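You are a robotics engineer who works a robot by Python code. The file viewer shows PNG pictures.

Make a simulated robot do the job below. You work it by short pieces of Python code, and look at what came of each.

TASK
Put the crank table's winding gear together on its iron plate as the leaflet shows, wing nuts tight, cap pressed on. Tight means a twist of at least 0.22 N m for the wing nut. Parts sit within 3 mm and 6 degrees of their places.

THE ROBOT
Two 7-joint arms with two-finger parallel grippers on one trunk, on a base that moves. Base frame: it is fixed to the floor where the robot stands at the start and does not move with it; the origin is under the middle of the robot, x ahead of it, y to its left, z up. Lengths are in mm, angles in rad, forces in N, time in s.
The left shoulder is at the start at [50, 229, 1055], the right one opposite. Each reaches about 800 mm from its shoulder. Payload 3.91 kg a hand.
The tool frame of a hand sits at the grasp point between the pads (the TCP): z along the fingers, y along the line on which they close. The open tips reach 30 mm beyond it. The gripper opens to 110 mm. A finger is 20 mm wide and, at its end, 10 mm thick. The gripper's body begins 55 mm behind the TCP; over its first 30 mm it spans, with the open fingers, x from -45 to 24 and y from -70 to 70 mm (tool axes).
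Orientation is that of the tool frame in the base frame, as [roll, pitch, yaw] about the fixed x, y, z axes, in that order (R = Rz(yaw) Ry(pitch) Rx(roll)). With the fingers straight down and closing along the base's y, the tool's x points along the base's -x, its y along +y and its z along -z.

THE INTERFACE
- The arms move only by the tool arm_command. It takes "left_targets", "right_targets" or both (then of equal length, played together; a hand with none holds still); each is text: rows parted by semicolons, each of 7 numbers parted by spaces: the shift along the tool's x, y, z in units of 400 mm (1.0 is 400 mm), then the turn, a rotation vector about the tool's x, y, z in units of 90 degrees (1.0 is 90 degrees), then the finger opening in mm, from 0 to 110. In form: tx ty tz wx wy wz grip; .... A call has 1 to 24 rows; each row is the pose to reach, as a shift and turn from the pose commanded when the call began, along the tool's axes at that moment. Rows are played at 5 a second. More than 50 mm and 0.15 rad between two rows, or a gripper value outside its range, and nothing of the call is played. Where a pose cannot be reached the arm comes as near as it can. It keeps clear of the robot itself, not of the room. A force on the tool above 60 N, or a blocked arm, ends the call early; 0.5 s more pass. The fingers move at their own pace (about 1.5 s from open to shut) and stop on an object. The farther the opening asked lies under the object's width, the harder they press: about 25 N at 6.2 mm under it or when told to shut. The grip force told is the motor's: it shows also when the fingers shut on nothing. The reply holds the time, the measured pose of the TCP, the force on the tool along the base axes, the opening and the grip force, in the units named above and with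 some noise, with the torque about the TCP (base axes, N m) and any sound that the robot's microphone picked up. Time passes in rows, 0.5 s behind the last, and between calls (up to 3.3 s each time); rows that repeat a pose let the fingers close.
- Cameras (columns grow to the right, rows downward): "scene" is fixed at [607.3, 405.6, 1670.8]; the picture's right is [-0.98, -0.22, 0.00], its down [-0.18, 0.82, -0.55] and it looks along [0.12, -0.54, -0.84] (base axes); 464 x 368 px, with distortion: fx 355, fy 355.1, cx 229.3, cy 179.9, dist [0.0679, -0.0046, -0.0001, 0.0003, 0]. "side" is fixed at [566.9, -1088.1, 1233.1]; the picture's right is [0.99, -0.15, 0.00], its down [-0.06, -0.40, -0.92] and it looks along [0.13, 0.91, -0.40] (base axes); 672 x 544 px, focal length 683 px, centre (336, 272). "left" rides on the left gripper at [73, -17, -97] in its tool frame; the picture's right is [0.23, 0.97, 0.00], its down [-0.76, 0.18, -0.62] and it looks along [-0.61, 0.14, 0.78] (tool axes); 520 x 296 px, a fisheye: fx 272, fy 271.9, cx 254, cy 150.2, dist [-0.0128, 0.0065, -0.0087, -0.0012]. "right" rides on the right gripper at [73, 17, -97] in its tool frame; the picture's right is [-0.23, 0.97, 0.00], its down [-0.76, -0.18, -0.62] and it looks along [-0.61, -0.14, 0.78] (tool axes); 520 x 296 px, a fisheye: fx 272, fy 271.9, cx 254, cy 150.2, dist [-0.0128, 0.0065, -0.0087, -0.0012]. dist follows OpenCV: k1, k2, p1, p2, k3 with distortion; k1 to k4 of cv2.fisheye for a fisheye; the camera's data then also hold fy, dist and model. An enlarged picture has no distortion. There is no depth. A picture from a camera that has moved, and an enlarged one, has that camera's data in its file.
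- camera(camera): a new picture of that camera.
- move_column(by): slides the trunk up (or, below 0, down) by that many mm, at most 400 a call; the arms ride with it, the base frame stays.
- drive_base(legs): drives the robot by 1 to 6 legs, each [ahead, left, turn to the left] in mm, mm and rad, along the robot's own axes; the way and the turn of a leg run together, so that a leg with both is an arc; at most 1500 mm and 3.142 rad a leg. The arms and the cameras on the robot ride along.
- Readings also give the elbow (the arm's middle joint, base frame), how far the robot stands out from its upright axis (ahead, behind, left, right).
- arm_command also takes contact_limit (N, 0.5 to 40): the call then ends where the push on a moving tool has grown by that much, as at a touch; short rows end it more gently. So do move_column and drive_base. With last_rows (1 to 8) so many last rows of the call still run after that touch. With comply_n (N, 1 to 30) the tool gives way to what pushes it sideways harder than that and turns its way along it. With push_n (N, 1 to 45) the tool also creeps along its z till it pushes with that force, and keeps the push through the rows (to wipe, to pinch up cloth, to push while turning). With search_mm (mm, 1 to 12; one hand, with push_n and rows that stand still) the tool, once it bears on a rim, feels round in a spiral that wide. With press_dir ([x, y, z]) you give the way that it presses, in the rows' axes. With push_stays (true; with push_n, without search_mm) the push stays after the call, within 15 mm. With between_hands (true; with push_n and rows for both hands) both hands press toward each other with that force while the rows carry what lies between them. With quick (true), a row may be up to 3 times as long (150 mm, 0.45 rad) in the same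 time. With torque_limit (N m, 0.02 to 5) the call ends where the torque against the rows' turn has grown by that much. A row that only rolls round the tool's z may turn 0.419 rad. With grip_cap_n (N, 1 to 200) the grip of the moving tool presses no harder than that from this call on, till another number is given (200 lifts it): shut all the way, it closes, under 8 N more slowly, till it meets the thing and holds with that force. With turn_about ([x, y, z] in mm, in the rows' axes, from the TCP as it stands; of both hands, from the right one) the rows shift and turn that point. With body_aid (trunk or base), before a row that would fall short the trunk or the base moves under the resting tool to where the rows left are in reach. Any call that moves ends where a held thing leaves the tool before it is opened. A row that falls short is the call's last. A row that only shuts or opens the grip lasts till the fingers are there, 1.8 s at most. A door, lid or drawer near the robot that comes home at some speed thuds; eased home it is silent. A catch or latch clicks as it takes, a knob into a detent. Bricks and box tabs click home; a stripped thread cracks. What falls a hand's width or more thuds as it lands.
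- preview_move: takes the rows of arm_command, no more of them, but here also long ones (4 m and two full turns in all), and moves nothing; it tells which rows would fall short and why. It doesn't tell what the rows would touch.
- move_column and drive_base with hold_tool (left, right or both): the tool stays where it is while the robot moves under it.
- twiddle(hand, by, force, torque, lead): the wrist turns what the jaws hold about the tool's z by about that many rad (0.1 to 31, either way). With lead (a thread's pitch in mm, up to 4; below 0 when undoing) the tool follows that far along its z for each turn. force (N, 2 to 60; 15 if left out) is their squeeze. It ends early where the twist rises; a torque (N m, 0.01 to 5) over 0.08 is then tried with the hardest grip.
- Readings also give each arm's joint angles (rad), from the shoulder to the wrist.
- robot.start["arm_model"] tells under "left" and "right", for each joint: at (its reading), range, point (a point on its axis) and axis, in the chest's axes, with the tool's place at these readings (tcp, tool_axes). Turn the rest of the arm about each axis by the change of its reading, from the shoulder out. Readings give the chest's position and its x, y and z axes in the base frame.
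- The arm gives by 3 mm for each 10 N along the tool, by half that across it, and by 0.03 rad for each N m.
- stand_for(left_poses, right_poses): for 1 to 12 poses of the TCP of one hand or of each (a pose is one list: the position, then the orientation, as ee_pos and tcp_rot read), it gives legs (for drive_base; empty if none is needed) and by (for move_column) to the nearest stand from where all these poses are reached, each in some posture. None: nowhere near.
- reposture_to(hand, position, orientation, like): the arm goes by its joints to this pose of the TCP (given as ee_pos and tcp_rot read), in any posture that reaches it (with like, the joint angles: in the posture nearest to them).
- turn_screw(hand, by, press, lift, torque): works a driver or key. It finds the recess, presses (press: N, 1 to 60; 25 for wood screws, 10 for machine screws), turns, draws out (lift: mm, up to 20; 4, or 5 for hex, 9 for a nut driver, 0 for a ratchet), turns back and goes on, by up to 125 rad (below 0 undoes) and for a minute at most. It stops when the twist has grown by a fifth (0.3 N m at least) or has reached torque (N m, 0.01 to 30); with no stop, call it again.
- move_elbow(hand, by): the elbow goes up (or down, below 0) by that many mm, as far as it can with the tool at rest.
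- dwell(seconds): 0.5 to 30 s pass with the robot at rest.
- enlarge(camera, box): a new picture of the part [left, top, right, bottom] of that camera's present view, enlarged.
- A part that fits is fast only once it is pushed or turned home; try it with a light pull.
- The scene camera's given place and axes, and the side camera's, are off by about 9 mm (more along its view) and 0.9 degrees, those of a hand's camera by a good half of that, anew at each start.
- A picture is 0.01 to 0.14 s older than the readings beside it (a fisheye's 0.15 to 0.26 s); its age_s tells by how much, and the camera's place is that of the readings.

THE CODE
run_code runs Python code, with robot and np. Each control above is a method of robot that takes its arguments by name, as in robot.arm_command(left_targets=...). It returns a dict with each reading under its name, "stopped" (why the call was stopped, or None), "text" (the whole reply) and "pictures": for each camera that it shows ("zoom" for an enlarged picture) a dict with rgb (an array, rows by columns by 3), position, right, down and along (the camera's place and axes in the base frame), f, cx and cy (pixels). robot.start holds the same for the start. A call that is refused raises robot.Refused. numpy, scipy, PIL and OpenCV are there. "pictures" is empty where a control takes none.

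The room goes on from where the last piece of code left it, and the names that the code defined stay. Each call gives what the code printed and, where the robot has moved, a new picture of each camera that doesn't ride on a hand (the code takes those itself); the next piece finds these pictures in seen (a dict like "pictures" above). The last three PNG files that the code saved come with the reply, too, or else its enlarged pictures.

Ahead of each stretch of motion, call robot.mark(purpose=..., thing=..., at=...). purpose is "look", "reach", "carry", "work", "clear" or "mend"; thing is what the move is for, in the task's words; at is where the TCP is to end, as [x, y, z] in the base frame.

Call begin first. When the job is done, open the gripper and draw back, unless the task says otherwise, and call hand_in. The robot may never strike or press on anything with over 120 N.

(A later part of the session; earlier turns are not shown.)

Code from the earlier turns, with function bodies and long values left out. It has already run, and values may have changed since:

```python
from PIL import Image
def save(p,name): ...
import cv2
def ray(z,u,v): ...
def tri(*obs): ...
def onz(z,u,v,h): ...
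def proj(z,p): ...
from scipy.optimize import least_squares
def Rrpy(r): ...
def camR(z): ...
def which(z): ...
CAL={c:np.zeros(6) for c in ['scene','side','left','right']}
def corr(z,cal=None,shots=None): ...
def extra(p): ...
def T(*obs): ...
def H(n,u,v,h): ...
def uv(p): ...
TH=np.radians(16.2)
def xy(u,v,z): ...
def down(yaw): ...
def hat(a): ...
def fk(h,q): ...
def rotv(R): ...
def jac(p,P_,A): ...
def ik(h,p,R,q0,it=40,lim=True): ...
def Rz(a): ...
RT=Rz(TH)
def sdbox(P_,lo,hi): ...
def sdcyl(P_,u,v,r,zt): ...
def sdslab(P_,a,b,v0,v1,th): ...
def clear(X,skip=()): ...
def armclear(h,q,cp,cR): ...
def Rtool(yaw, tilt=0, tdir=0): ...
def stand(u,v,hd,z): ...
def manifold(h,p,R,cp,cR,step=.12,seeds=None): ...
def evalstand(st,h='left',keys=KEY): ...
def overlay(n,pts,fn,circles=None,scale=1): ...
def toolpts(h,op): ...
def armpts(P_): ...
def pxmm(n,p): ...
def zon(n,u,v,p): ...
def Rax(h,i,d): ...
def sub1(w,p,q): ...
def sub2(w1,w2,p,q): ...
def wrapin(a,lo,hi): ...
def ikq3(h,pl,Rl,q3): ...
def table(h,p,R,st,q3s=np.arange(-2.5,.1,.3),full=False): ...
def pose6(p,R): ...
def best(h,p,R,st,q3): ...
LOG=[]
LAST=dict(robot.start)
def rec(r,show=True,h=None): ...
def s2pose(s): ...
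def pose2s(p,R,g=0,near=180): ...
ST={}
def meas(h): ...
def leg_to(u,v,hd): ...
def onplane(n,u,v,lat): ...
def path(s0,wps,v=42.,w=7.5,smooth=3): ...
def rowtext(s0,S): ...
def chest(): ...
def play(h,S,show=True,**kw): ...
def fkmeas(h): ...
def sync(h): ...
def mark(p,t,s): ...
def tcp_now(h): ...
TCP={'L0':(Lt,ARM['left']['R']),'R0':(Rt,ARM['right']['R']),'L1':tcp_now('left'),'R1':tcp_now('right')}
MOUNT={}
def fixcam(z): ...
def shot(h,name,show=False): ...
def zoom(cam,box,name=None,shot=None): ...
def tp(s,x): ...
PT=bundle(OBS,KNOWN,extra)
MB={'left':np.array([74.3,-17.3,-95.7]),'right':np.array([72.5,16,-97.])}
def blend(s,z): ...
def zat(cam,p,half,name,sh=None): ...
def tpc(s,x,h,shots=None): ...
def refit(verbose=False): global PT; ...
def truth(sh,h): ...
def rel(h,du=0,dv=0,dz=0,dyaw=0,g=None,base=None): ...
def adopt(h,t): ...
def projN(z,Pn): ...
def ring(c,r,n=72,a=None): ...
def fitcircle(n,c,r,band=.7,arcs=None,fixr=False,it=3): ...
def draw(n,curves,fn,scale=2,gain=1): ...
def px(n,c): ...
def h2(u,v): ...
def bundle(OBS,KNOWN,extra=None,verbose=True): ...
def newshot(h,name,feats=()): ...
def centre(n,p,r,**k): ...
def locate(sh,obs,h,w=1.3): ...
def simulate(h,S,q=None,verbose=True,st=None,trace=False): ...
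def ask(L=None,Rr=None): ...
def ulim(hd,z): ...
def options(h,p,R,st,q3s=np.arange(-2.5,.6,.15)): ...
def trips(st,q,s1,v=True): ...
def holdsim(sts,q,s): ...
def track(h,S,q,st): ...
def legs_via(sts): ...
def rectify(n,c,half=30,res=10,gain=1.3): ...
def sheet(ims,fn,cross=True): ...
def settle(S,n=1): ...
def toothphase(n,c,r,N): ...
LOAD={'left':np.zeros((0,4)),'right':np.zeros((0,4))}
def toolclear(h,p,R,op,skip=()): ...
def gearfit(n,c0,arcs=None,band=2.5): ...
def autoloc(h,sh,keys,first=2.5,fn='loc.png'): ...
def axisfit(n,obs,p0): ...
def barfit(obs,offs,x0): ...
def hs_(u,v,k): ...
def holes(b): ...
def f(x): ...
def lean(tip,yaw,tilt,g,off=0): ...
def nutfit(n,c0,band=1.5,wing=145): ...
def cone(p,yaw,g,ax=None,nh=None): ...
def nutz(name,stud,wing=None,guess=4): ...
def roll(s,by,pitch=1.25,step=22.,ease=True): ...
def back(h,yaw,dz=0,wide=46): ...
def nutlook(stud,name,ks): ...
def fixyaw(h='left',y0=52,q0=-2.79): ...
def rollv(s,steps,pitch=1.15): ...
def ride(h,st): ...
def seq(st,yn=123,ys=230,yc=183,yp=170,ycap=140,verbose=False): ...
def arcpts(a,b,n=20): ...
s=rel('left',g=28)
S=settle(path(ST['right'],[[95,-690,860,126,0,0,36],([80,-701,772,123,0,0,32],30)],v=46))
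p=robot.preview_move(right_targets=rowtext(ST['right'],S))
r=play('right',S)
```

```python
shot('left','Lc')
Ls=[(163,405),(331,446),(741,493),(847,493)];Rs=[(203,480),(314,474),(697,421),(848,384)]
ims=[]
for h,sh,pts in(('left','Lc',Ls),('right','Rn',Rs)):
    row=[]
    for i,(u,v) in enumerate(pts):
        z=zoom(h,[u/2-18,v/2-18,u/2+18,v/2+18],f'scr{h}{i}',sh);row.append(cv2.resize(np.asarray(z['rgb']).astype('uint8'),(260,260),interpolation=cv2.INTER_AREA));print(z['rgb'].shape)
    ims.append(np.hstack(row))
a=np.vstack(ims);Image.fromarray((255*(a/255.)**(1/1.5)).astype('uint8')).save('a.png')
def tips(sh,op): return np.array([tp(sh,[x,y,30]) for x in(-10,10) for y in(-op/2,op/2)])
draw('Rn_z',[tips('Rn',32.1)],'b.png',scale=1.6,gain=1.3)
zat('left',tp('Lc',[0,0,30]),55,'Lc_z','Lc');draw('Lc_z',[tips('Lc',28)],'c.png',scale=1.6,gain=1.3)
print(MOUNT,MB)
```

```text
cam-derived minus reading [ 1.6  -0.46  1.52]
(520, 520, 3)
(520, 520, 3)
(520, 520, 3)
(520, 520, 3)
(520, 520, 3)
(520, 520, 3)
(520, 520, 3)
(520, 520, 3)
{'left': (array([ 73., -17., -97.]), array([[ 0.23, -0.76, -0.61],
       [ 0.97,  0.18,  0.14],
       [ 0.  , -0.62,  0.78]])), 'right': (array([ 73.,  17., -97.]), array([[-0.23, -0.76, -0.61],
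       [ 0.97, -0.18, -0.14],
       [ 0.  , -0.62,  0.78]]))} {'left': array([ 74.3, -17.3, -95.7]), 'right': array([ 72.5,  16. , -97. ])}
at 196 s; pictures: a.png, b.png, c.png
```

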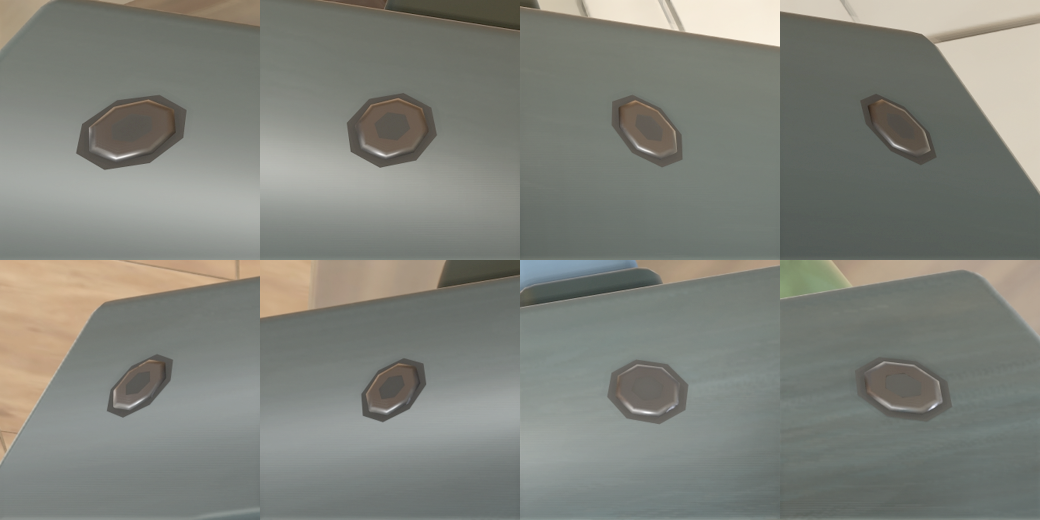

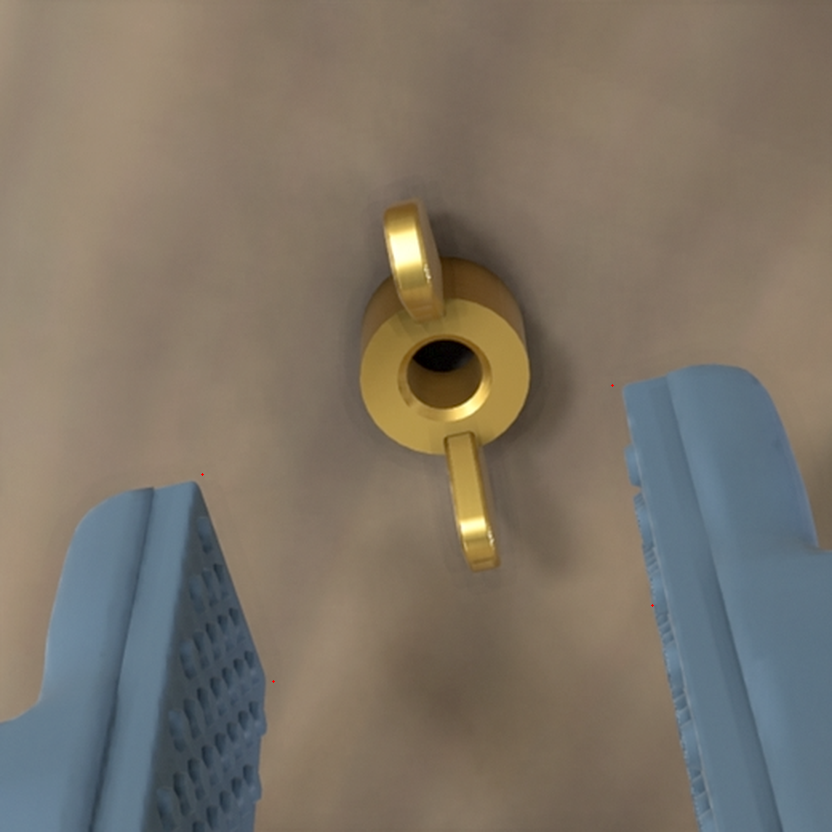

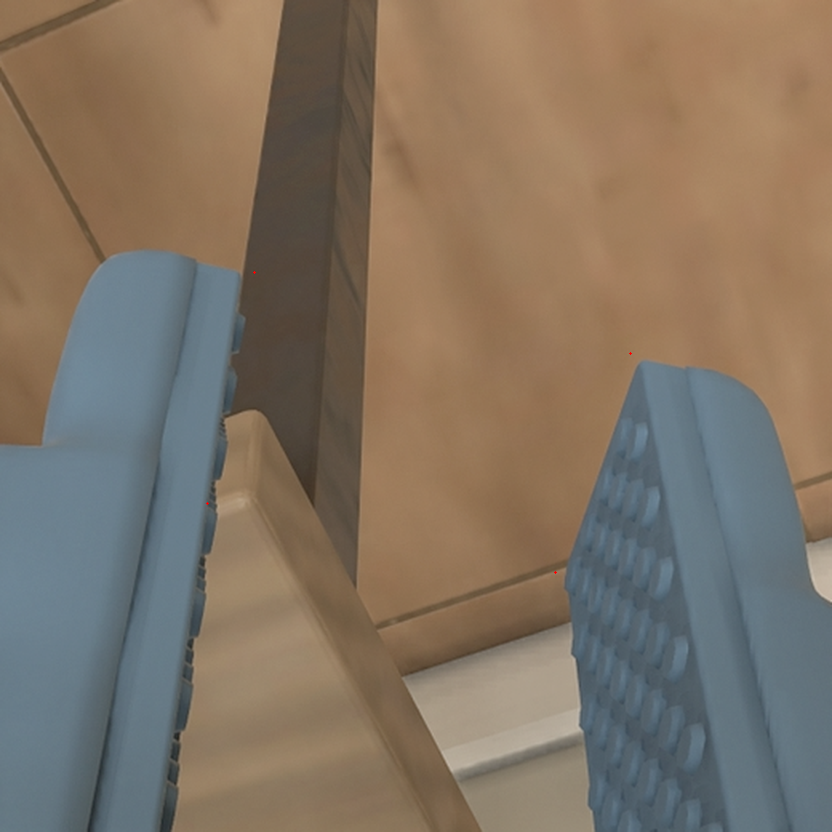

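```python
so={'left':[(131,132),(132,130),(127,131),(119,129)],'right':[(140,126),(134,130),(128,131),(124,129)]}
co={'left':('Lc','Lc_z',28,[(10,-1,241,270),(10,1,641,361),(-10,1,566,570)]),'right':('Rn','Rn_z',32.1,[(10,-1,196,481),(10,1,623,386),(-10,-1,264,679)])}
C0={k:v.copy() for k,v in CAL.items()}
def resid(x):
    cal=dict(C0);cal['right']=x[:6];cal['left']=x[6:12];sc=[x[12:15]*[1,-1,1],x[15:18]*[1,-1,1],x[15:18],x[12:15]];r=[]
    for h,sh in(('left','Lc'),('right','Rn')):
        for i,(u,v) in enumerate(so[h]): r+=list((proj(corr(f'scr{h}{i}',cal),tp(sh,sc[i]))-[2*u-.5,2*v-.5])/3)
        _,n,op,L=co[h]
        for xx,sg,u,v in L: r+=list((proj(corr(n,cal),tp(sh,[np.sign(xx)*x[18],sg*(op/2+x[19]),30]))-np.array([u,v])/1.6)/1.2)
    r+=list((x[6:9]-C0['left'][:3])/.6)+list((x[9:12]-C0['left'][3:])/.002)+list((x[:3]-C0['right'][:3])/3)+list((x[3:6]-C0['right'][3:])/.004)+[(x[18]-10)/.3]
    return np.array(r)
x0=np.r_[C0['right'],C0['left'],22,45,-62,24,25,-62,10,.8]
s=least_squares(resid,x0,x_scale=[1,1,1,.01,.01,.01]*2+[1]*8);np.set_printoptions(precision=2);print(s.x[:3],s.x[3:6]*1000,C0['right'][3:]*1000,'\n',s.x[6:9],s.x[9:12]*1000,C0['left'][3:]*1000,'\n',s.x[12:],'\n',s.fun)
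xfit=s.x
```

```text
[-3.49  0.56 -6.29] [-10.88   3.88  10.73] [-8.1  -0.47  7.53] 
 [-0.21  0.18 -0.56] [ 1.58  3.26 -2.95] [ 1.34  1.84 -3.88] 
 [ 23.66  45.7  -64.48  23.91  24.92 -64.64   9.69   0.84] 
 [ 0.08 -0.2  -0.23 -0.08 -0.06  0.03 -0.08  0.54  0.55  1.2  -0.51 -1.43  0.32 -0.09  0.01 -0.08 -0.13 -0.18 -0.27  0.23  0.05 -0.2  -0.45 -0.15  0.91 -0.04
  0.02  0.58 -0.39  0.25 -0.15  0.12  0.71  0.46 -0.28 -0.12 -0.14 -0.7   1.09  0.8  -1.03]
at 196 s; pictures: none, as the robot has not moved
```

```python
CAL['right']=xfit[:6].copy()
def intool(sh,p): return TCP[sh][1].T@(np.array(p)-TCP[sh][0])
for z0 in(717,719,721):
    c0=H('Rn_z',445/1.6,376/1.6,z0);c,r_,e=fitcircle('Rn_z',c0,7.5,band=.6,arcs=[(-40,70),(170,270)]);c2,r2,e2=fitcircle('Rn_z',c0,4.15,band=.4)
    print(z0,uv(c),r_,e,uv(c2),r2,e2,intool('Rn',c))
print('hand',truth('Rn','right'))
# side: nut rim and finger corner
for z0 in(717.5,718.9):
    c,r_,e=fitcircle('Rn_s',H('Rn_s',462/1.4,469/1.4,z0),7.5,band=.6,arcs=[(170,290)],fixr=True);print(uv(c),r_,e)
def fing(sh,op): return np.array([tp(sh,[x,y,z]) for x in(-9.7,9.7) for y in(-op/2-.84,op/2+.84) for z in np.linspace(10,30,11)]+[tp(sh,[x,y,30]) for x in np.linspace(-9.7,9.7,11) for y in(-op/2-.84,op/2+.84)])
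draw('Rn_s',[fing('Rn',32.1)],'b.png',scale=1.4,gain=1.3)
```

```text
717 [  82.5  -699.47  717.  ] 7.569087636921567 0.016900605258827323 [  82.51 -699.49  717.  ] 4.230151285282948 0.03778332943726946 [ 1.31  1.78 55.43]
719 [  82.11 -698.57  719.  ] 7.472843497993465 0.016337321178119805 [  82.11 -698.59  719.  ] 4.175148114609686 0.037929762032209435 [ 2.27  1.94 53.43]
721 [  81.72 -697.67  721.  ] 7.376190945463922 0.0215846354593229 [  81.72 -697.69  721.  ] 4.122216318081346 0.03719990199438686 [ 3.23  2.1  51.43]
hand [  81.65 -701.38  772.44  123.08   -0.08    0.16   32.  ]
[  80.12 -700.67  717.5 ] 7.5 0.04248015207977529
[  79.04 -702.09  718.9 ] 7.5 0.03944749235288852
at 196 s; pictures: b.png
```

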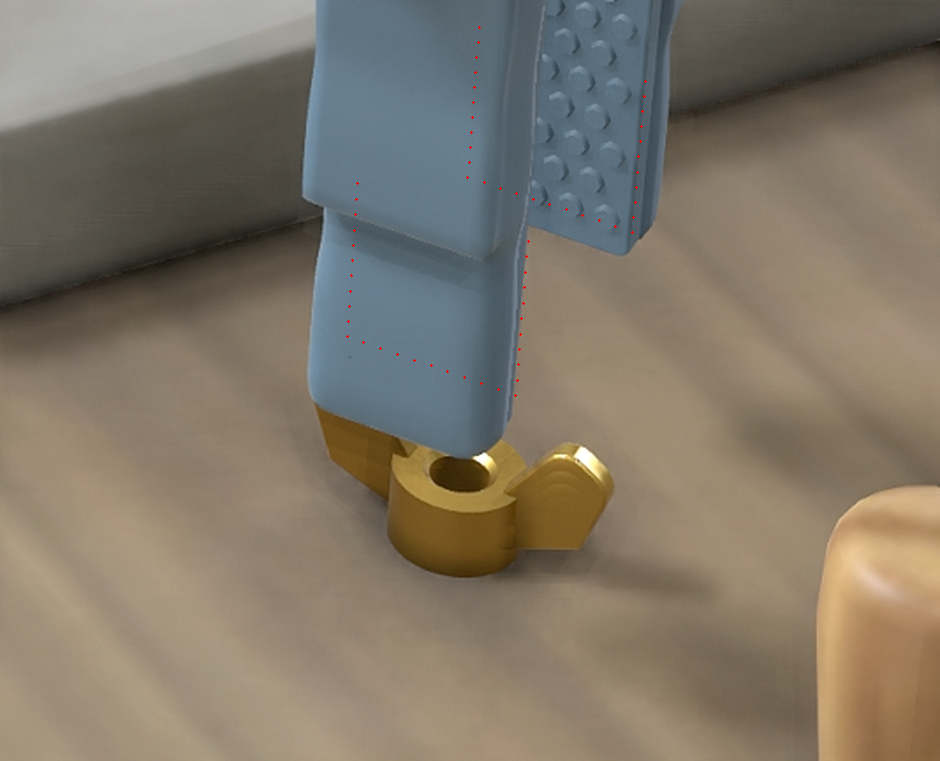

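```python
R=TCP['Rn'][1]
for zt,xy_ in((55.43,(1.31,1.78)),(53.43,(2.27,1.94)),(51.43,(3.23,2.1))):
    t=PT['nut1']-R@np.r_[xy_,zt]
    print(zt,uv(t),[np.round(proj(corr('Rn_s'),t+R@[-9.7,sg*16.9,30])*1.4,0) for sg in(-1,1)],'seen (511,420),(628,255)')
for z_ in (719,):
    a=H('Rn_z',406/1.6,235/1.6,726.5);b=H('Rn_z',477/1.6,540/1.6,726.5);print(np.degrees(np.arctan2(*(uv(a)-uv(b))[1::-1])))
```

```text
55.43 [  79.4  -702.72  772.94] [array([506., 404.]), array([623., 240.])] seen (511,420),(628,255)
53.43 [  79.79 -703.62  770.94] [array([512., 423.]), array([629., 259.])] seen (511,420),(628,255)
51.43 [  80.19 -704.52  768.95] [array([519., 442.]), array([636., 277.])] seen (511,420),(628,255)
122.45392499756846
at 196 s; pictures: none, as the robot has not moved
```

```python
def toolshift(h,x,y,z=0,**k):
    a=np.radians(ST[h][3]);return rel(h,du=x*np.cos(a)+y*np.sin(a),dv=x*np.sin(a)-y*np.cos(a),dz=-z,**k)
t=toolshift('right',2.1,1.9,31.5,dyaw=-.5,g=28);print(t)
S=path(ST['right'],[(rel('right',dz=14,base=t),12),(t,7)],smooth=2)
S=np.vstack([S,t,rel('right',g=0,base=t),rel('right',g=0,base=t)])
r=play('right',S)
shot('right','Rg',True);zat('side',PT['nut1']+[0,0,2],26,'Rg_s');draw('Rg_s',[ring(PT['nut1'],4.15,48)],'b.png',scale=1.3,gain=1.3)
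```

```text
[  80.45 -698.2   740.5   122.5     0.      0.     28.  ]
stopped: None clock 198.1
right [  81.39 -698.75  740.1   122.63   -0.06    0.16   13.  ] F [0.61 0.66 0.9 ] M [-0.02 -0.    0.  ] grip 25.7 q [ 0.62  1.34 -1.73  1.68 -2.14  0.56 -1.33] elbow [ -36.15 -794.35 1190.4 ] chest z 1265.3
cam-derived minus reading [0.85 1.42 0.84]
at 198 s; pictures: scene, side, Rg.png, b.png
```

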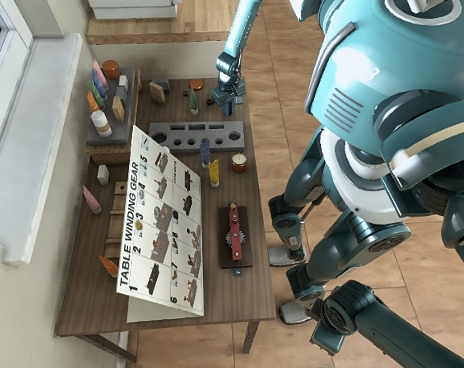

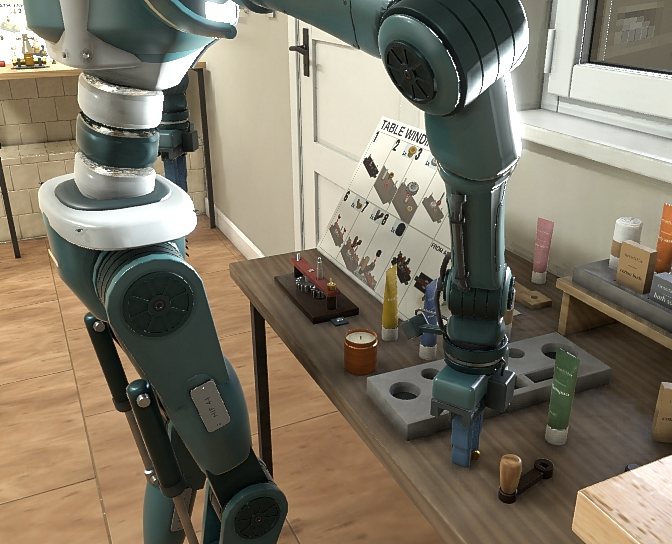

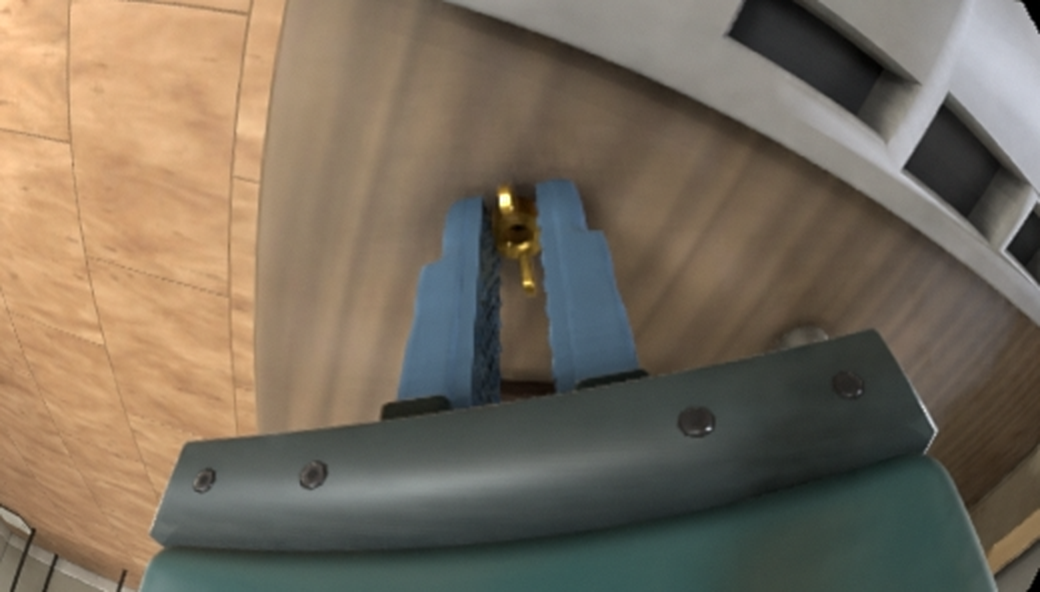

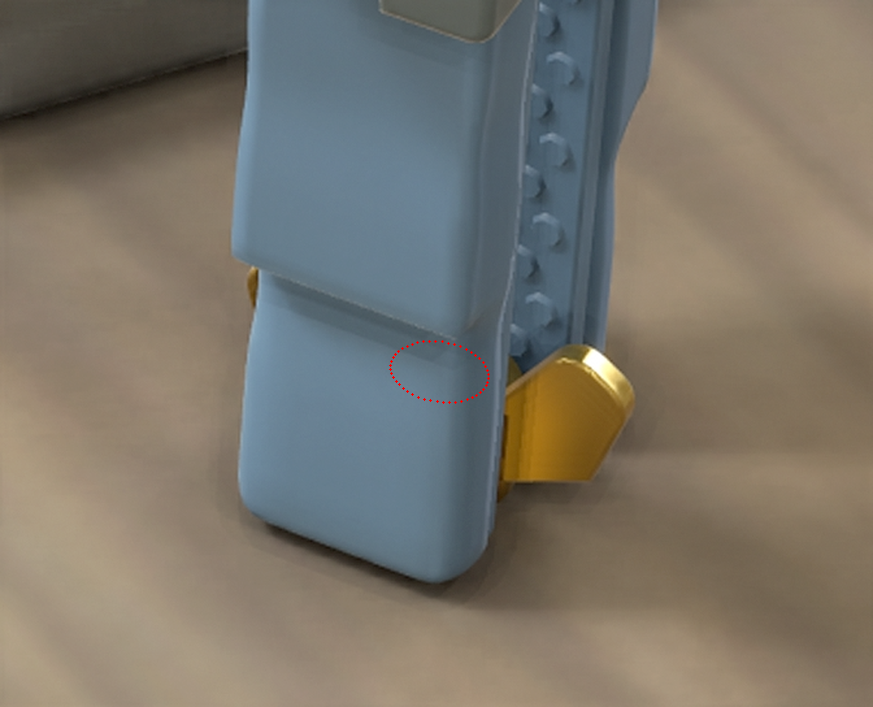

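```python
zat('right',tp('Rg',[0,0,22]),40,'Rg_z','Rg')
zt=TCP['Rg'][0][2]
c,r_,e=fitcircle('Rg_z',tp('Rg',[0,0,22.2]),4.15,band=.7);print(intool('Rg',c),r_,e)
draw('Rg_z',[ring(c,4.15,48)],'a.png',scale=1.5,gain=1.3)
LOAD['right']=np.array([[0,0,26,8],[14,0,20,6],[-14,0,20,6]],float)
s0=ST['right']
S=settle(path(s0,[(rel('right',dz=14),9),[80,-690,815,135,0,0,0],[75,-600,850,155,0,0,0],[75,-300,855,228,0,0,0],[89,-160,842,253,0,0,0],([89,-149,807,255,0,0,0],20)],v=40,w=8))
q=simulate('right',S);Scar=S
print(robot.preview_move(right_targets=rowtext(ST['right'],S[:24]))['text'],len(S))
R_=path([89,-149,792,255,0,0,0],[[89,-149,791,-85,0,0,0]],w=20);simulate('right',R_,q,trace=True)
```

```text
[-0.75 -0.05 22.2 ] 4.172179379119054 0.02334074979913149
rows 24 arm (96, 'green', 0) tool (27, 'yellow', 12) unreached [] 
  q end [ 0.95 -0.07 -1.8   1.39 -2.16  1.32 -2.72] 
  min [ 0.62 -0.07 -1.8   1.39 -2.36  0.56 -2.72] max [ 1.    1.52 -1.66  2.25 -2.13  1.44 -1.33]
every row is in reach 24
0 [  89.   -149.    791.98  249.76    0.      0.      0.  ] [ 0.92 -0.07 -1.8   1.34 -2.19  1.3  -2.65] 169 leaf 94 leaf
1 [  89.   -149.    791.94  235.      0.      0.      0.  ] [ 0.89 -0.07 -1.76  1.34 -2.23  1.32 -2.41] 167 yellow 94 leaf
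2 [  89.   -149.    791.88  215.      0.      0.      0.  ] [ 0.84 -0.06 -1.71  1.34 -2.28  1.36 -2.09] 159 yellow 95 leaf
3 [  89.   -149.    791.82  195.      0.      0.      0.  ] [ 0.79 -0.05 -1.65  1.34 -2.33  1.4  -1.78] 150 yellow 94 leaf
4 [  89.   -149.    791.76  175.      0.      0.      0.  ] [ 0.74 -0.05 -1.58  1.34 -2.39  1.43 -1.47] 143 yellow 94 leaf
5 [  89.   -149.    791.71  155.      0.      0.      0.  ] [ 0.68 -0.05 -1.52  1.34 -2.46  1.47 -1.16] 136 yellow 95 leaf
6 [  89.   -149.    791.65  135.      0.      0.      0.  ] [ 0.63 -0.06 -1.45  1.34 -2.52  1.51 -0.86] 131 yellow 94 leaf
7 [  89.   -149.    791.59  115.      0.      0.      0.  ] [ 0.57 -0.07 -1.38  1.34 -2.6   1.54 -0.56] 128 yellow 93 leaf
8 [  89.   -149.    791.53   95.      0.      0.      0.  ] [ 0.51 -0.08 -1.3   1.34 -2.67  1.57 -0.27] 127 yellow 94 leaf
9 [  89.   -149.    791.47   75.      0.      0.      0.  ] [ 0.45 -0.1  -1.23  1.34 -2.75  1.6   0.02] 129 yellow 94 leaf
10 [  89.   -149.    791.41   55.      0.      0.      0.  ] [ 0.39 -0.13 -1.15  1.34 -2.83  1.62  0.31] 133 yellow 93 leaf
11 [  89.   -149.    791.35   35.      0.      0.      0.  ] [ 0.39 -0.13 -1.14  1.34 -2.84  1.62  0.65] 134 yellow 86 leaf
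12 [  89.   -149.    791.29   15.      0.      0.      0.  ] [ 0.39 -0.13 -1.14  1.34 -2.84  1.62  1.  ] 134 yellow 81 leaf
13 [  89.   -149.    791.24   -5.      0.      0.      0.  ] [ 0.39 -0.13 -1.14  1.34 -2.84  1.62  1.35] 134 yellow 84 leaf
14 [  89.   -149.    791.18  -25.      0.      0.      0.  ] [ 0.39 -0.13 -1.14  1.34 -2.84  1.62  1.7 ] 134 yellow 94 leaf
15 [  89.   -149.    791.12  -45.      0.      0.      0.  ] [ 0.39 -0.13 -1.14  1.34 -2.84  1.62  2.05] 134 yellow 94 leaf
16 [  89.   -149.    791.06  -65.      0.      0.      0.  ] [ 0.39 -0.13 -1.14  1.34 -2.84  1.62  2.4 ] 134 yellow 93 leaf
17 [  89.   -149.    791.02  -79.76    0.      0.      0.  ] [ 0.39 -0.13 -1.14  1.34 -2.84  1.62  2.66] 134 yellow 94 leaf
18 [  89. -149.  791.  -85.    0.    0.    0.] [ 0.39 -0.13 -1.14  1.34 -2.84  1.62  2.75] 134 yellow 94 leaf
rows 19 arm (127, 'yellow', 8) tool (81, 'leaf', 12) unreached [] 
  q end [ 0.39 -0.13 -1.14  1.34 -2.84  1.62  2.75] 
  min [ 0.39 -0.13 -1.8   1.34 -2.84  1.3  -2.65] max [ 0.92 -0.05 -1.14  1.34 -2.19  1.62  2.75]
at 198 s; pictures: scene, side, a.png
```

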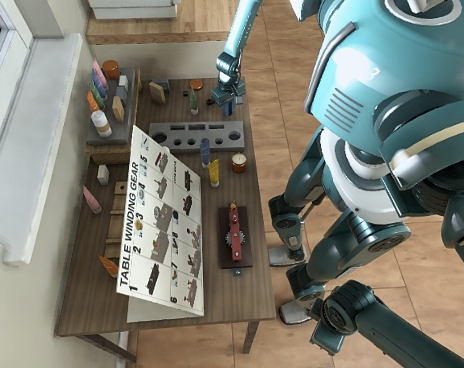

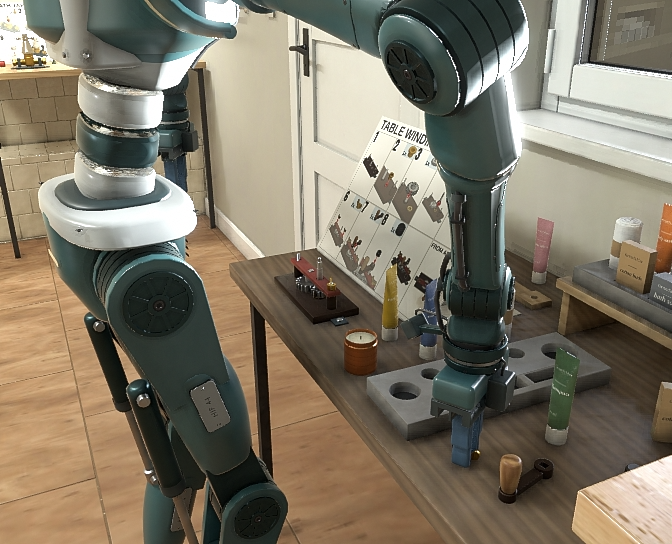

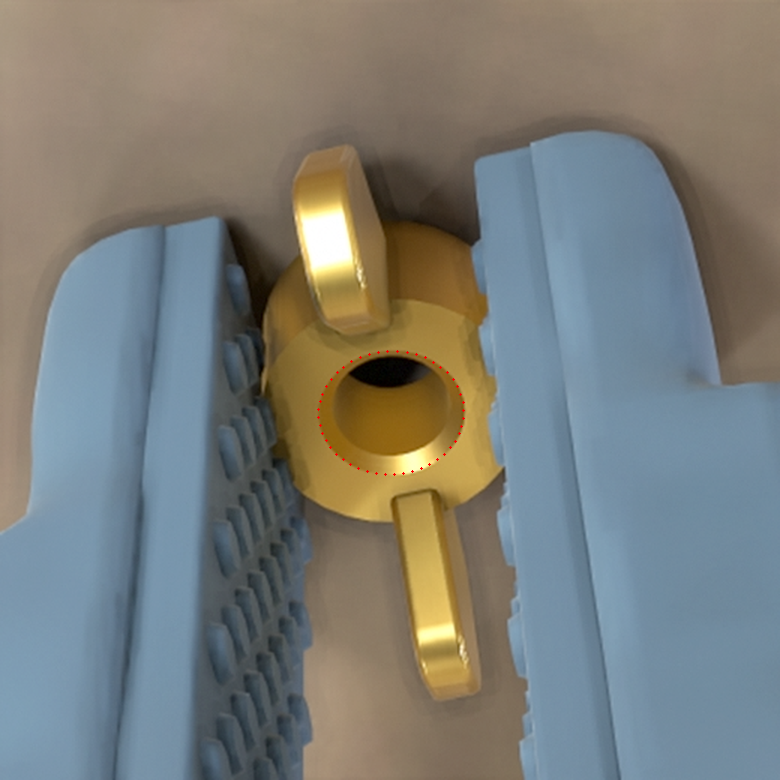

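```python
mark('carry','wing nut',[89,-149,792]);r=play('right',Scar)
shot('right','Rh',True)
zat('right',tp('Rh',[0,0,30]),42,'Rh_z','Rh');zat('side',PT['studL top']+[0,0,6],18,'Rh_s')
c,r_,e=fitcircle('Rh_z',tp('Rh',[-.75,0,22.2]),4.15,band=.7);print(intool('Rh',c),r_,e,uv(c))
draw('Rh_z',[ring(c,4.15,48),ring(PT['studL top'],2,24),ring(PT['studL top']-[0,0,12],4.2,36)],'a.png',scale=1.6,gain=1.3)
draw('Rh_s',[ring(c,4.15,48),ring(PT['studL top'],2,24),ring(c-[0,0,9.2],7.5,48)],'b.png',scale=1.5,gain=1.3)
```

```text
stopped: None clock 203.1
right [  88.58 -149.24  806.1   254.93   -0.02    0.06   13.  ] F [ 0.78 -0.54  0.4 ] M [ 0.01 -0.02  0.01] grip 25.3 q [ 0.98 -0.07 -1.83  1.39 -2.14  1.3  -2.7 ] elbow [ 123.9  -433.79 1086.1 ] chest z 1262.7
cam-derived minus reading [-1.58 -1.05 -0.31]
[-0.87 -0.   22.2 ] 4.045893869133695 0.08104678588652765 [  88.8  -148.67  783.49]
at 203 s; pictures: scene, side, Rh.png, a.png, b.png
```

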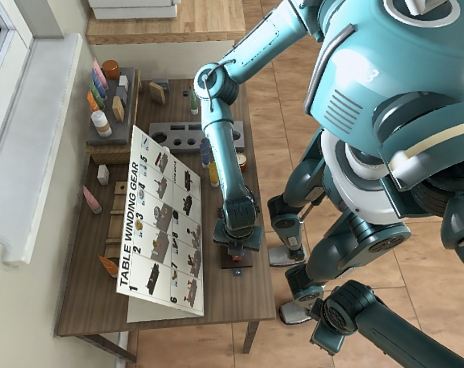

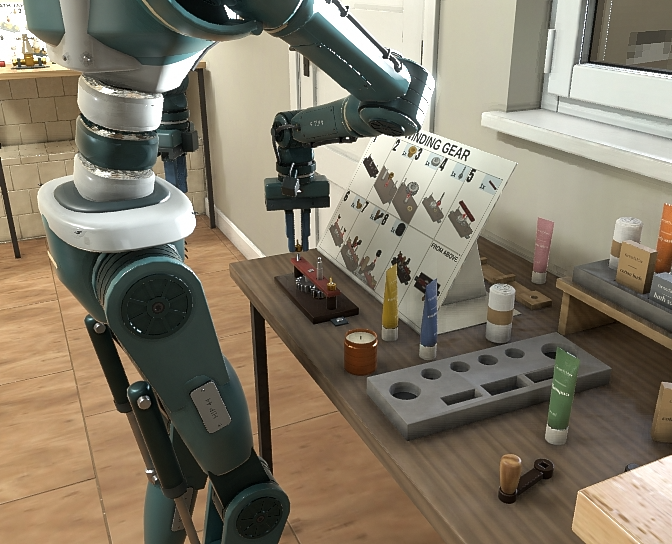

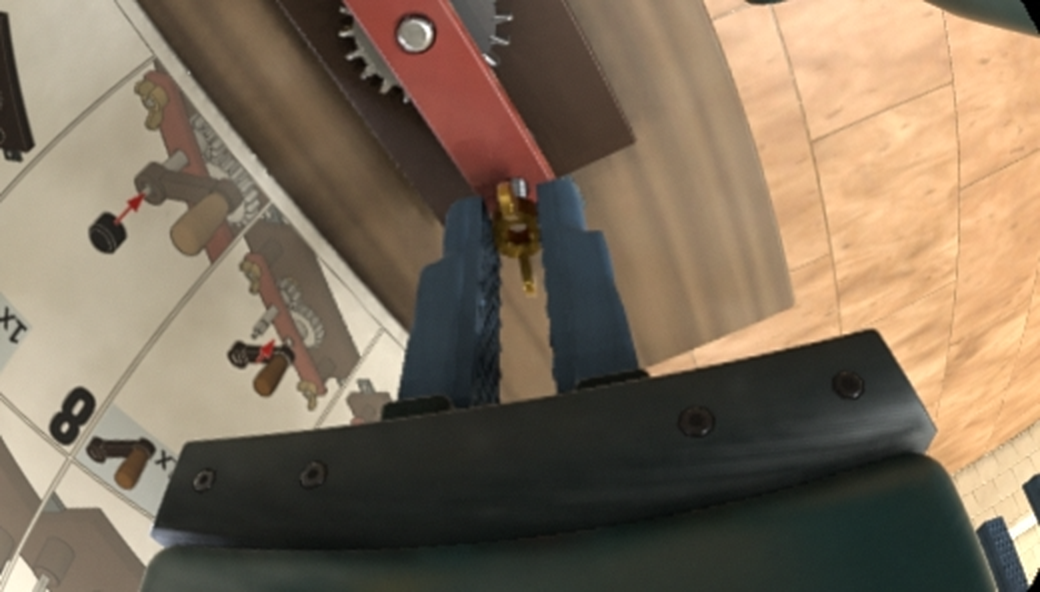

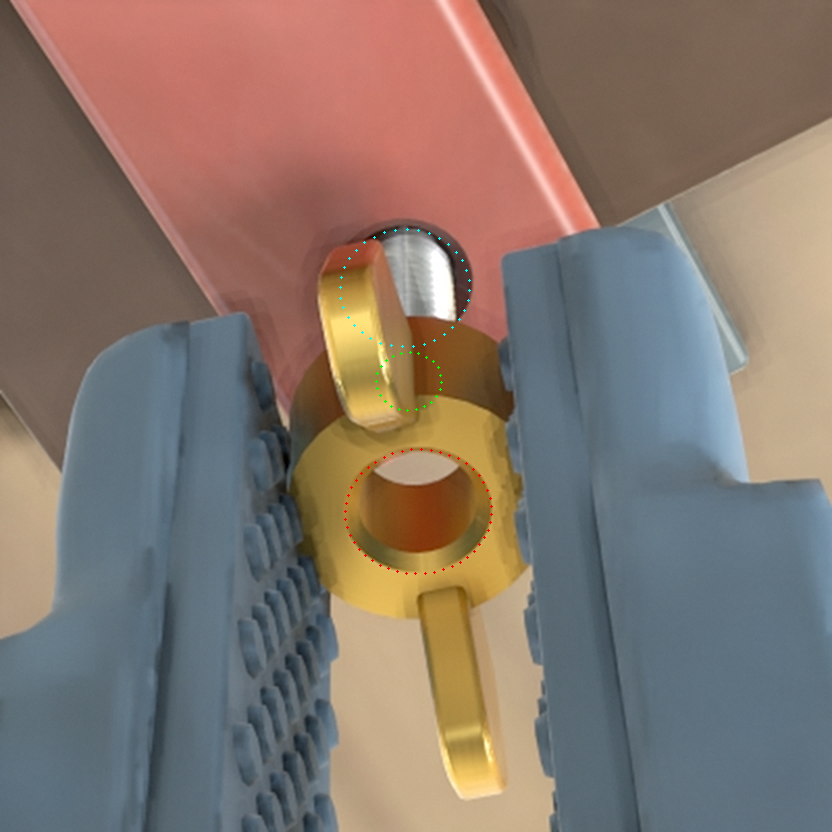

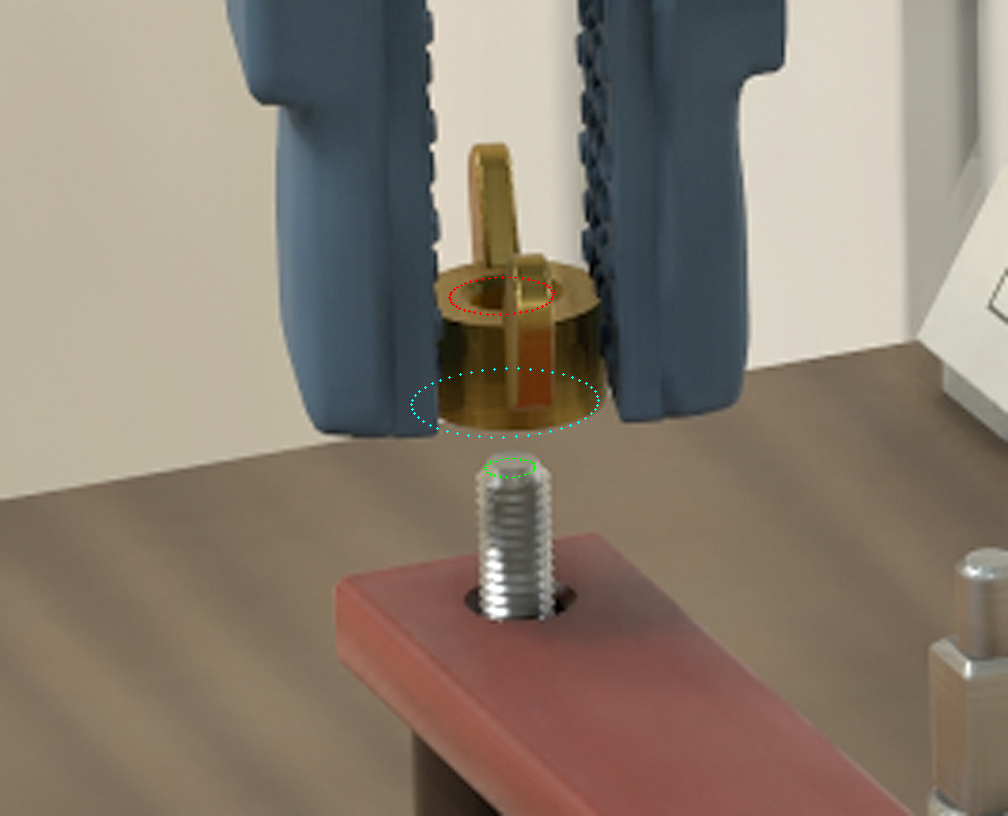

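```python
t=rel('right',du=-.7,dv=.25)
S=np.array([rel('right',dz=-k,base=t) for k in(2.5,5,7.5,10,12,13.5,14.5)])
r=play('right',S,contact_limit=3.5);print(ST['right'])
zat('side',PT['studL top']+[0,0,0],18,'Ri_s');draw('Ri_s',[ring(PT['studL top']+[0,0,k],4.15,48) for k in(1,3)],'b.png',scale=1.5,gain=1.3)
```

```text
stopped: stopped in row 5 (right hand): the force on the tool changed by as much as was asked; the commanded pose now lies on the row's line, as far along as the tool got clock 204.6
right [  87.74 -149.62  799.8   254.93   -0.02    0.06   13.  ] F [ 0.52  0.37 -0.4 ] M [-0.01 -0.01 -0.02] grip 24.8 q [ 0.97 -0.08 -1.84  1.37 -2.14  1.28 -2.71] elbow [ 121.93 -431.24 1085.7 ] chest z 1262.7
STOP: stopped in row 5 (right hand): the force on the tool changed by as much as was asked; the commanded pose now lies on the row's line, as far along as the tool got
[  87.74 -149.62  799.8   254.93   -0.02    0.06    0.  ]
at 205 s; pictures: scene, side, b.png
```

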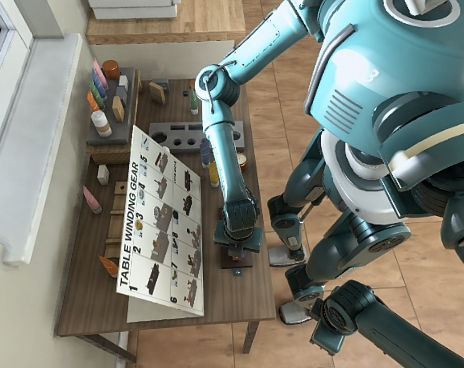

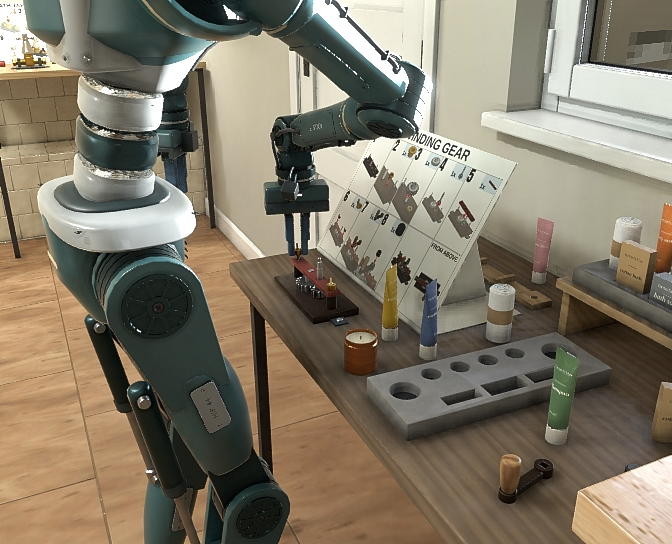

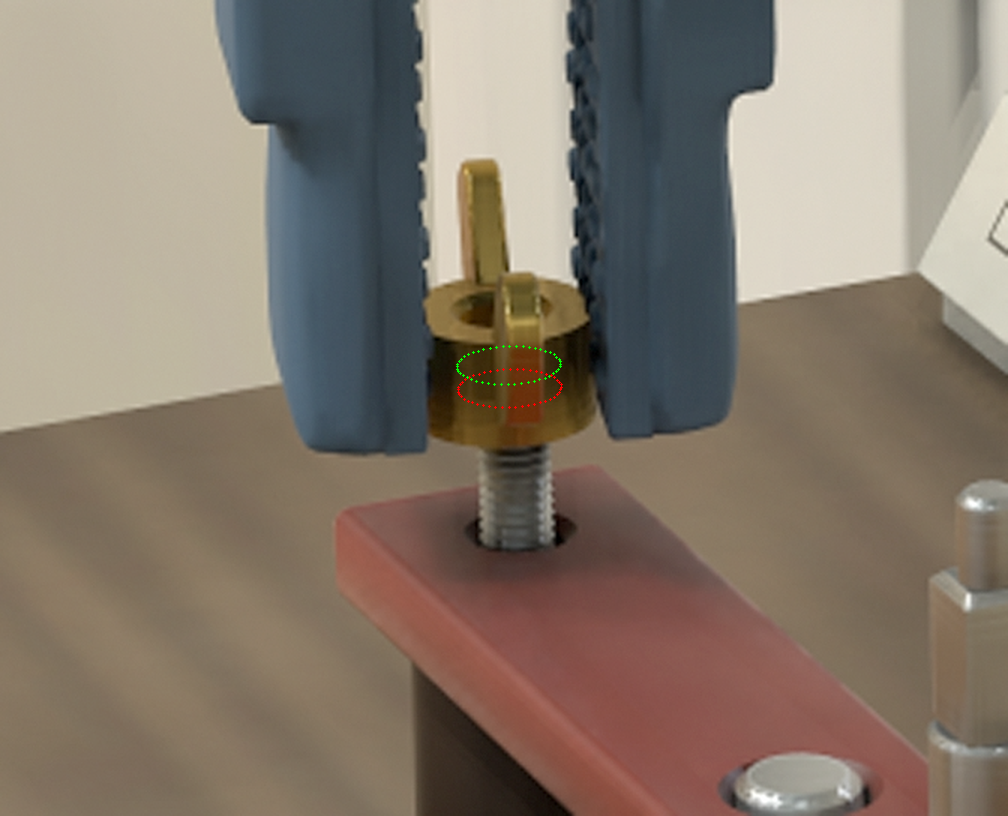

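```python
for l in LOG:
    if 118<l.get('clock',0)<138: print(l.get('clock'),uv(l['left_ee_pos']),RT.T@np.array(l['left_force']),l['left_opening'])
shot('right','Ri',True);zat('right',tp('Ri',[0,0,30]),42,'Ri_z','Ri')
c,r_,e=fitcircle('Ri_z',tp('Ri',[-.75,0,22.2]),4.15,band=.7);print(intool('Ri',c),r_,e,uv(c))
draw('Ri_z',[ring(c,4.15,48),ring(PT['studL top'],2,24),ring(PT['studL top']-[0,0,12],4.2,36)],'a.png',scale=1.6,gain=1.3)
```

```text
119.0 [  95.26 -291.14  809.7 ] [0.59 0.97 0.  ] 14.1
119.3 [  95.22 -290.92  809.9 ] [-0.09  0.76 -1.2 ] 14.1
121.3 [  94.28 -292.    796.7 ] [ 0.16 -0.15 -0.9 ] 14.1
122.9 [  94.02 -291.82  793.8 ] [ 0.07 -0.12 -1.  ] 14.1
124.5 [  90.8  -292.13  793.6 ] [-0.48 -0.59  0.  ] 22.4
128.8 [  90.36 -292.94  791.8 ] [0.75 1.86 4.4 ] 14.2
133.9 [  90.07 -292.86  791.8 ] [-0.16  0.88 -0.5 ] 13.8
137.5 [  90.47 -291.83  791.6 ] [ 0.67 -0.2  -0.1 ] 13.7
cam-derived minus reading [ 0.83 -0.46 -0.34]
[-0.7  -0.04 22.2 ] 4.174377487516727 0.03009890154247263 [  88.57 -148.84  777.1 ]
at 205 s; pictures: Ri.png, a.png
```

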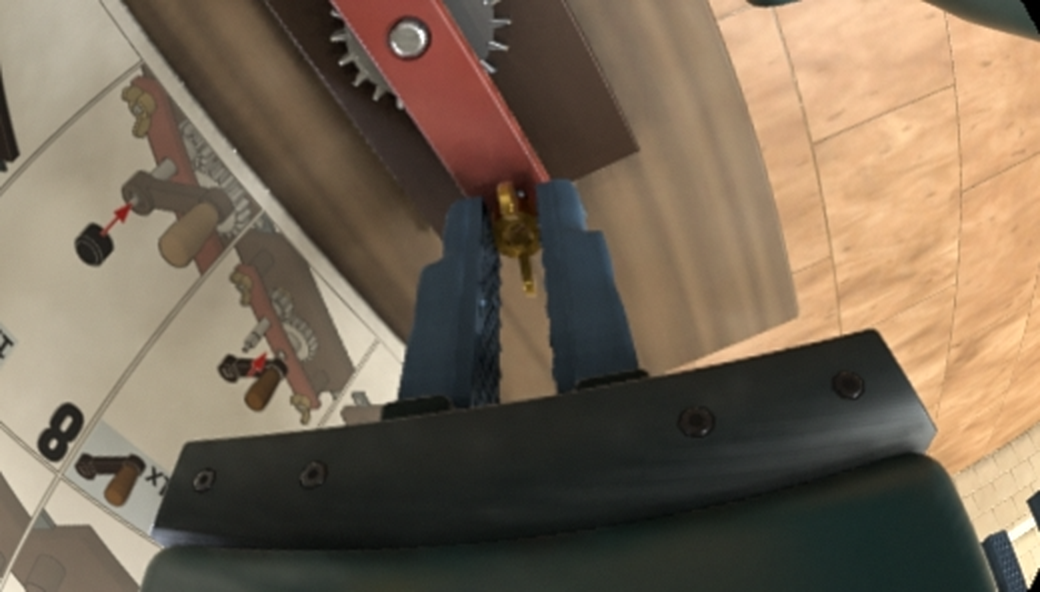

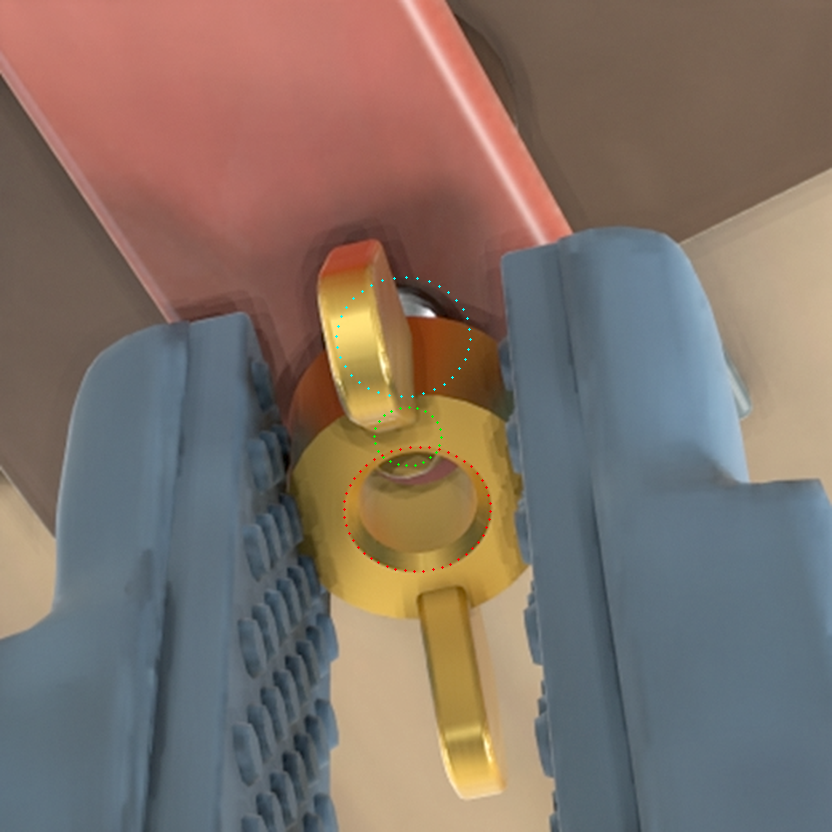

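```python
t=rel('right',du=.35,dv=-.15)
S=np.array([rel('right',dz=-k,base=t) for k in(0,1.5,3,4.5,6,7.5,8.5)])
r=play('right',S,contact_limit=6);print(ST['right'])
zat('side',PT['studL top']+[0,0,0],18,'Rj_s');draw('Rj_s',[ring(PT['studL top']+[0,0,k],4.15,48) for k in(1,3)],'b.png',scale=1.5,gain=1.3)
```

```text
stopped: stopped in row 7 (right hand): the force on the tool changed by as much as was asked; the commanded pose now lies on the row's line, as far along as the tool got clock 206.7
right [  89.05 -149.06  794.1   254.93   -0.02    0.06   13.  ] F [ 0.16 -0.15  2.1 ] M [ 0.02  0.02 -0.02] grip 24.9 q [ 0.96 -0.08 -1.85  1.35 -2.14  1.27 -2.71] elbow [ 121.28 -429.9  1083.9 ] chest z 1262.6
STOP: stopped in row 7 (right hand): the force on the tool changed by as much as was asked; the commanded pose now lies on the row's line, as far along as the tool got
[  89.05 -149.06  794.1   254.93   -0.02    0.06    0.  ]
at 207 s; pictures: scene, side, b.png
```

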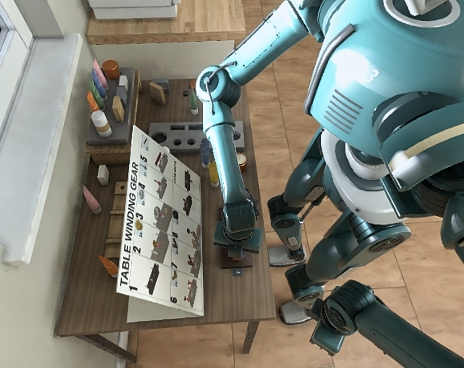

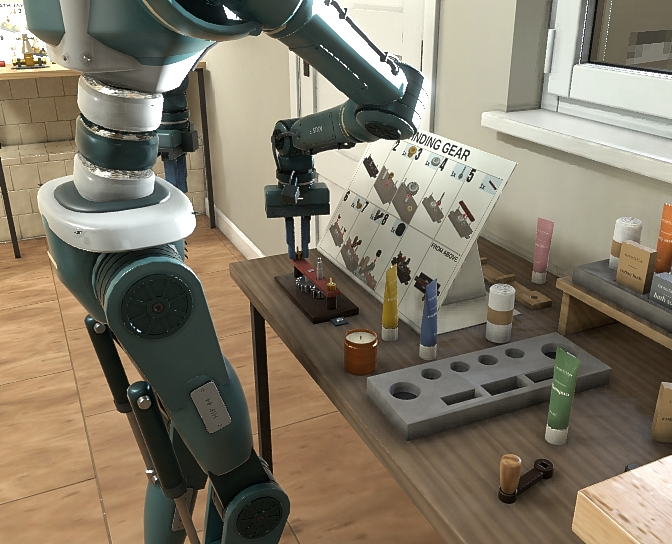

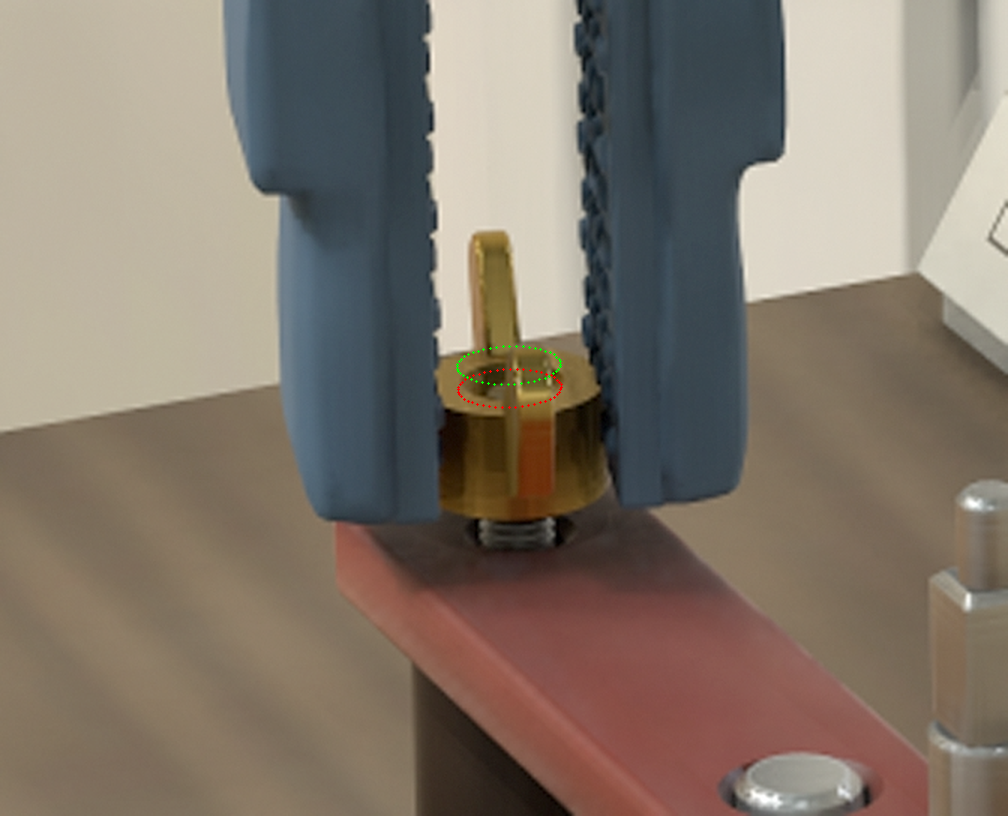

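```python
print([l for l in LAST['text'].split('\n') if 'allow' in l])
def rollR(s,steps,pitch=1.0,e=0.,shift=(0,0,0)):
    c=np.cumsum(steps);xh=lambda y:np.array([np.cos(np.radians(y)),np.sin(np.radians(y))]);out=[]
    for i,k in enumerate(c):
        d=e*(xh(s[3])-xh(s[3]-k));f=min(1,(i+1)/2)
        out.append(rel('right',du=d[0]+f*shift[0],dv=d[1]+f*shift[1],dz=-pitch*k/360+f*shift[2],dyaw=-k,base=s))
    return np.array(out)
def eased(tot,step=22.5):
    n=int(np.ceil(abs(tot)/step));w=np.r_[.5,np.ones(n-1),.5];return w*tot/w.sum()
S=settle(rollR(ST['right'],eased(345),1.0,-.75,(-.3,0,-.6)));simulate('right',S)
print(robot.preview_move(right_targets=rowtext(ST['right'],S))['text'])
```

```text
["right joints allow a turn about the tool's z of: [3.491, -0.349]"]
rows 18 arm (125, 'yellow', 7) tool (82, 'leaf', 11) unreached [] 
  q end [ 0.39 -0.13 -1.14  1.35 -2.84  1.63  2.84] 
  min [ 0.39 -0.13 -1.82  1.35 -2.84  1.29 -2.53] max [ 0.94 -0.06 -1.14  1.36 -2.17  1.63  2.84]
every row is in reach
at 207 s; pictures: scene, side
```

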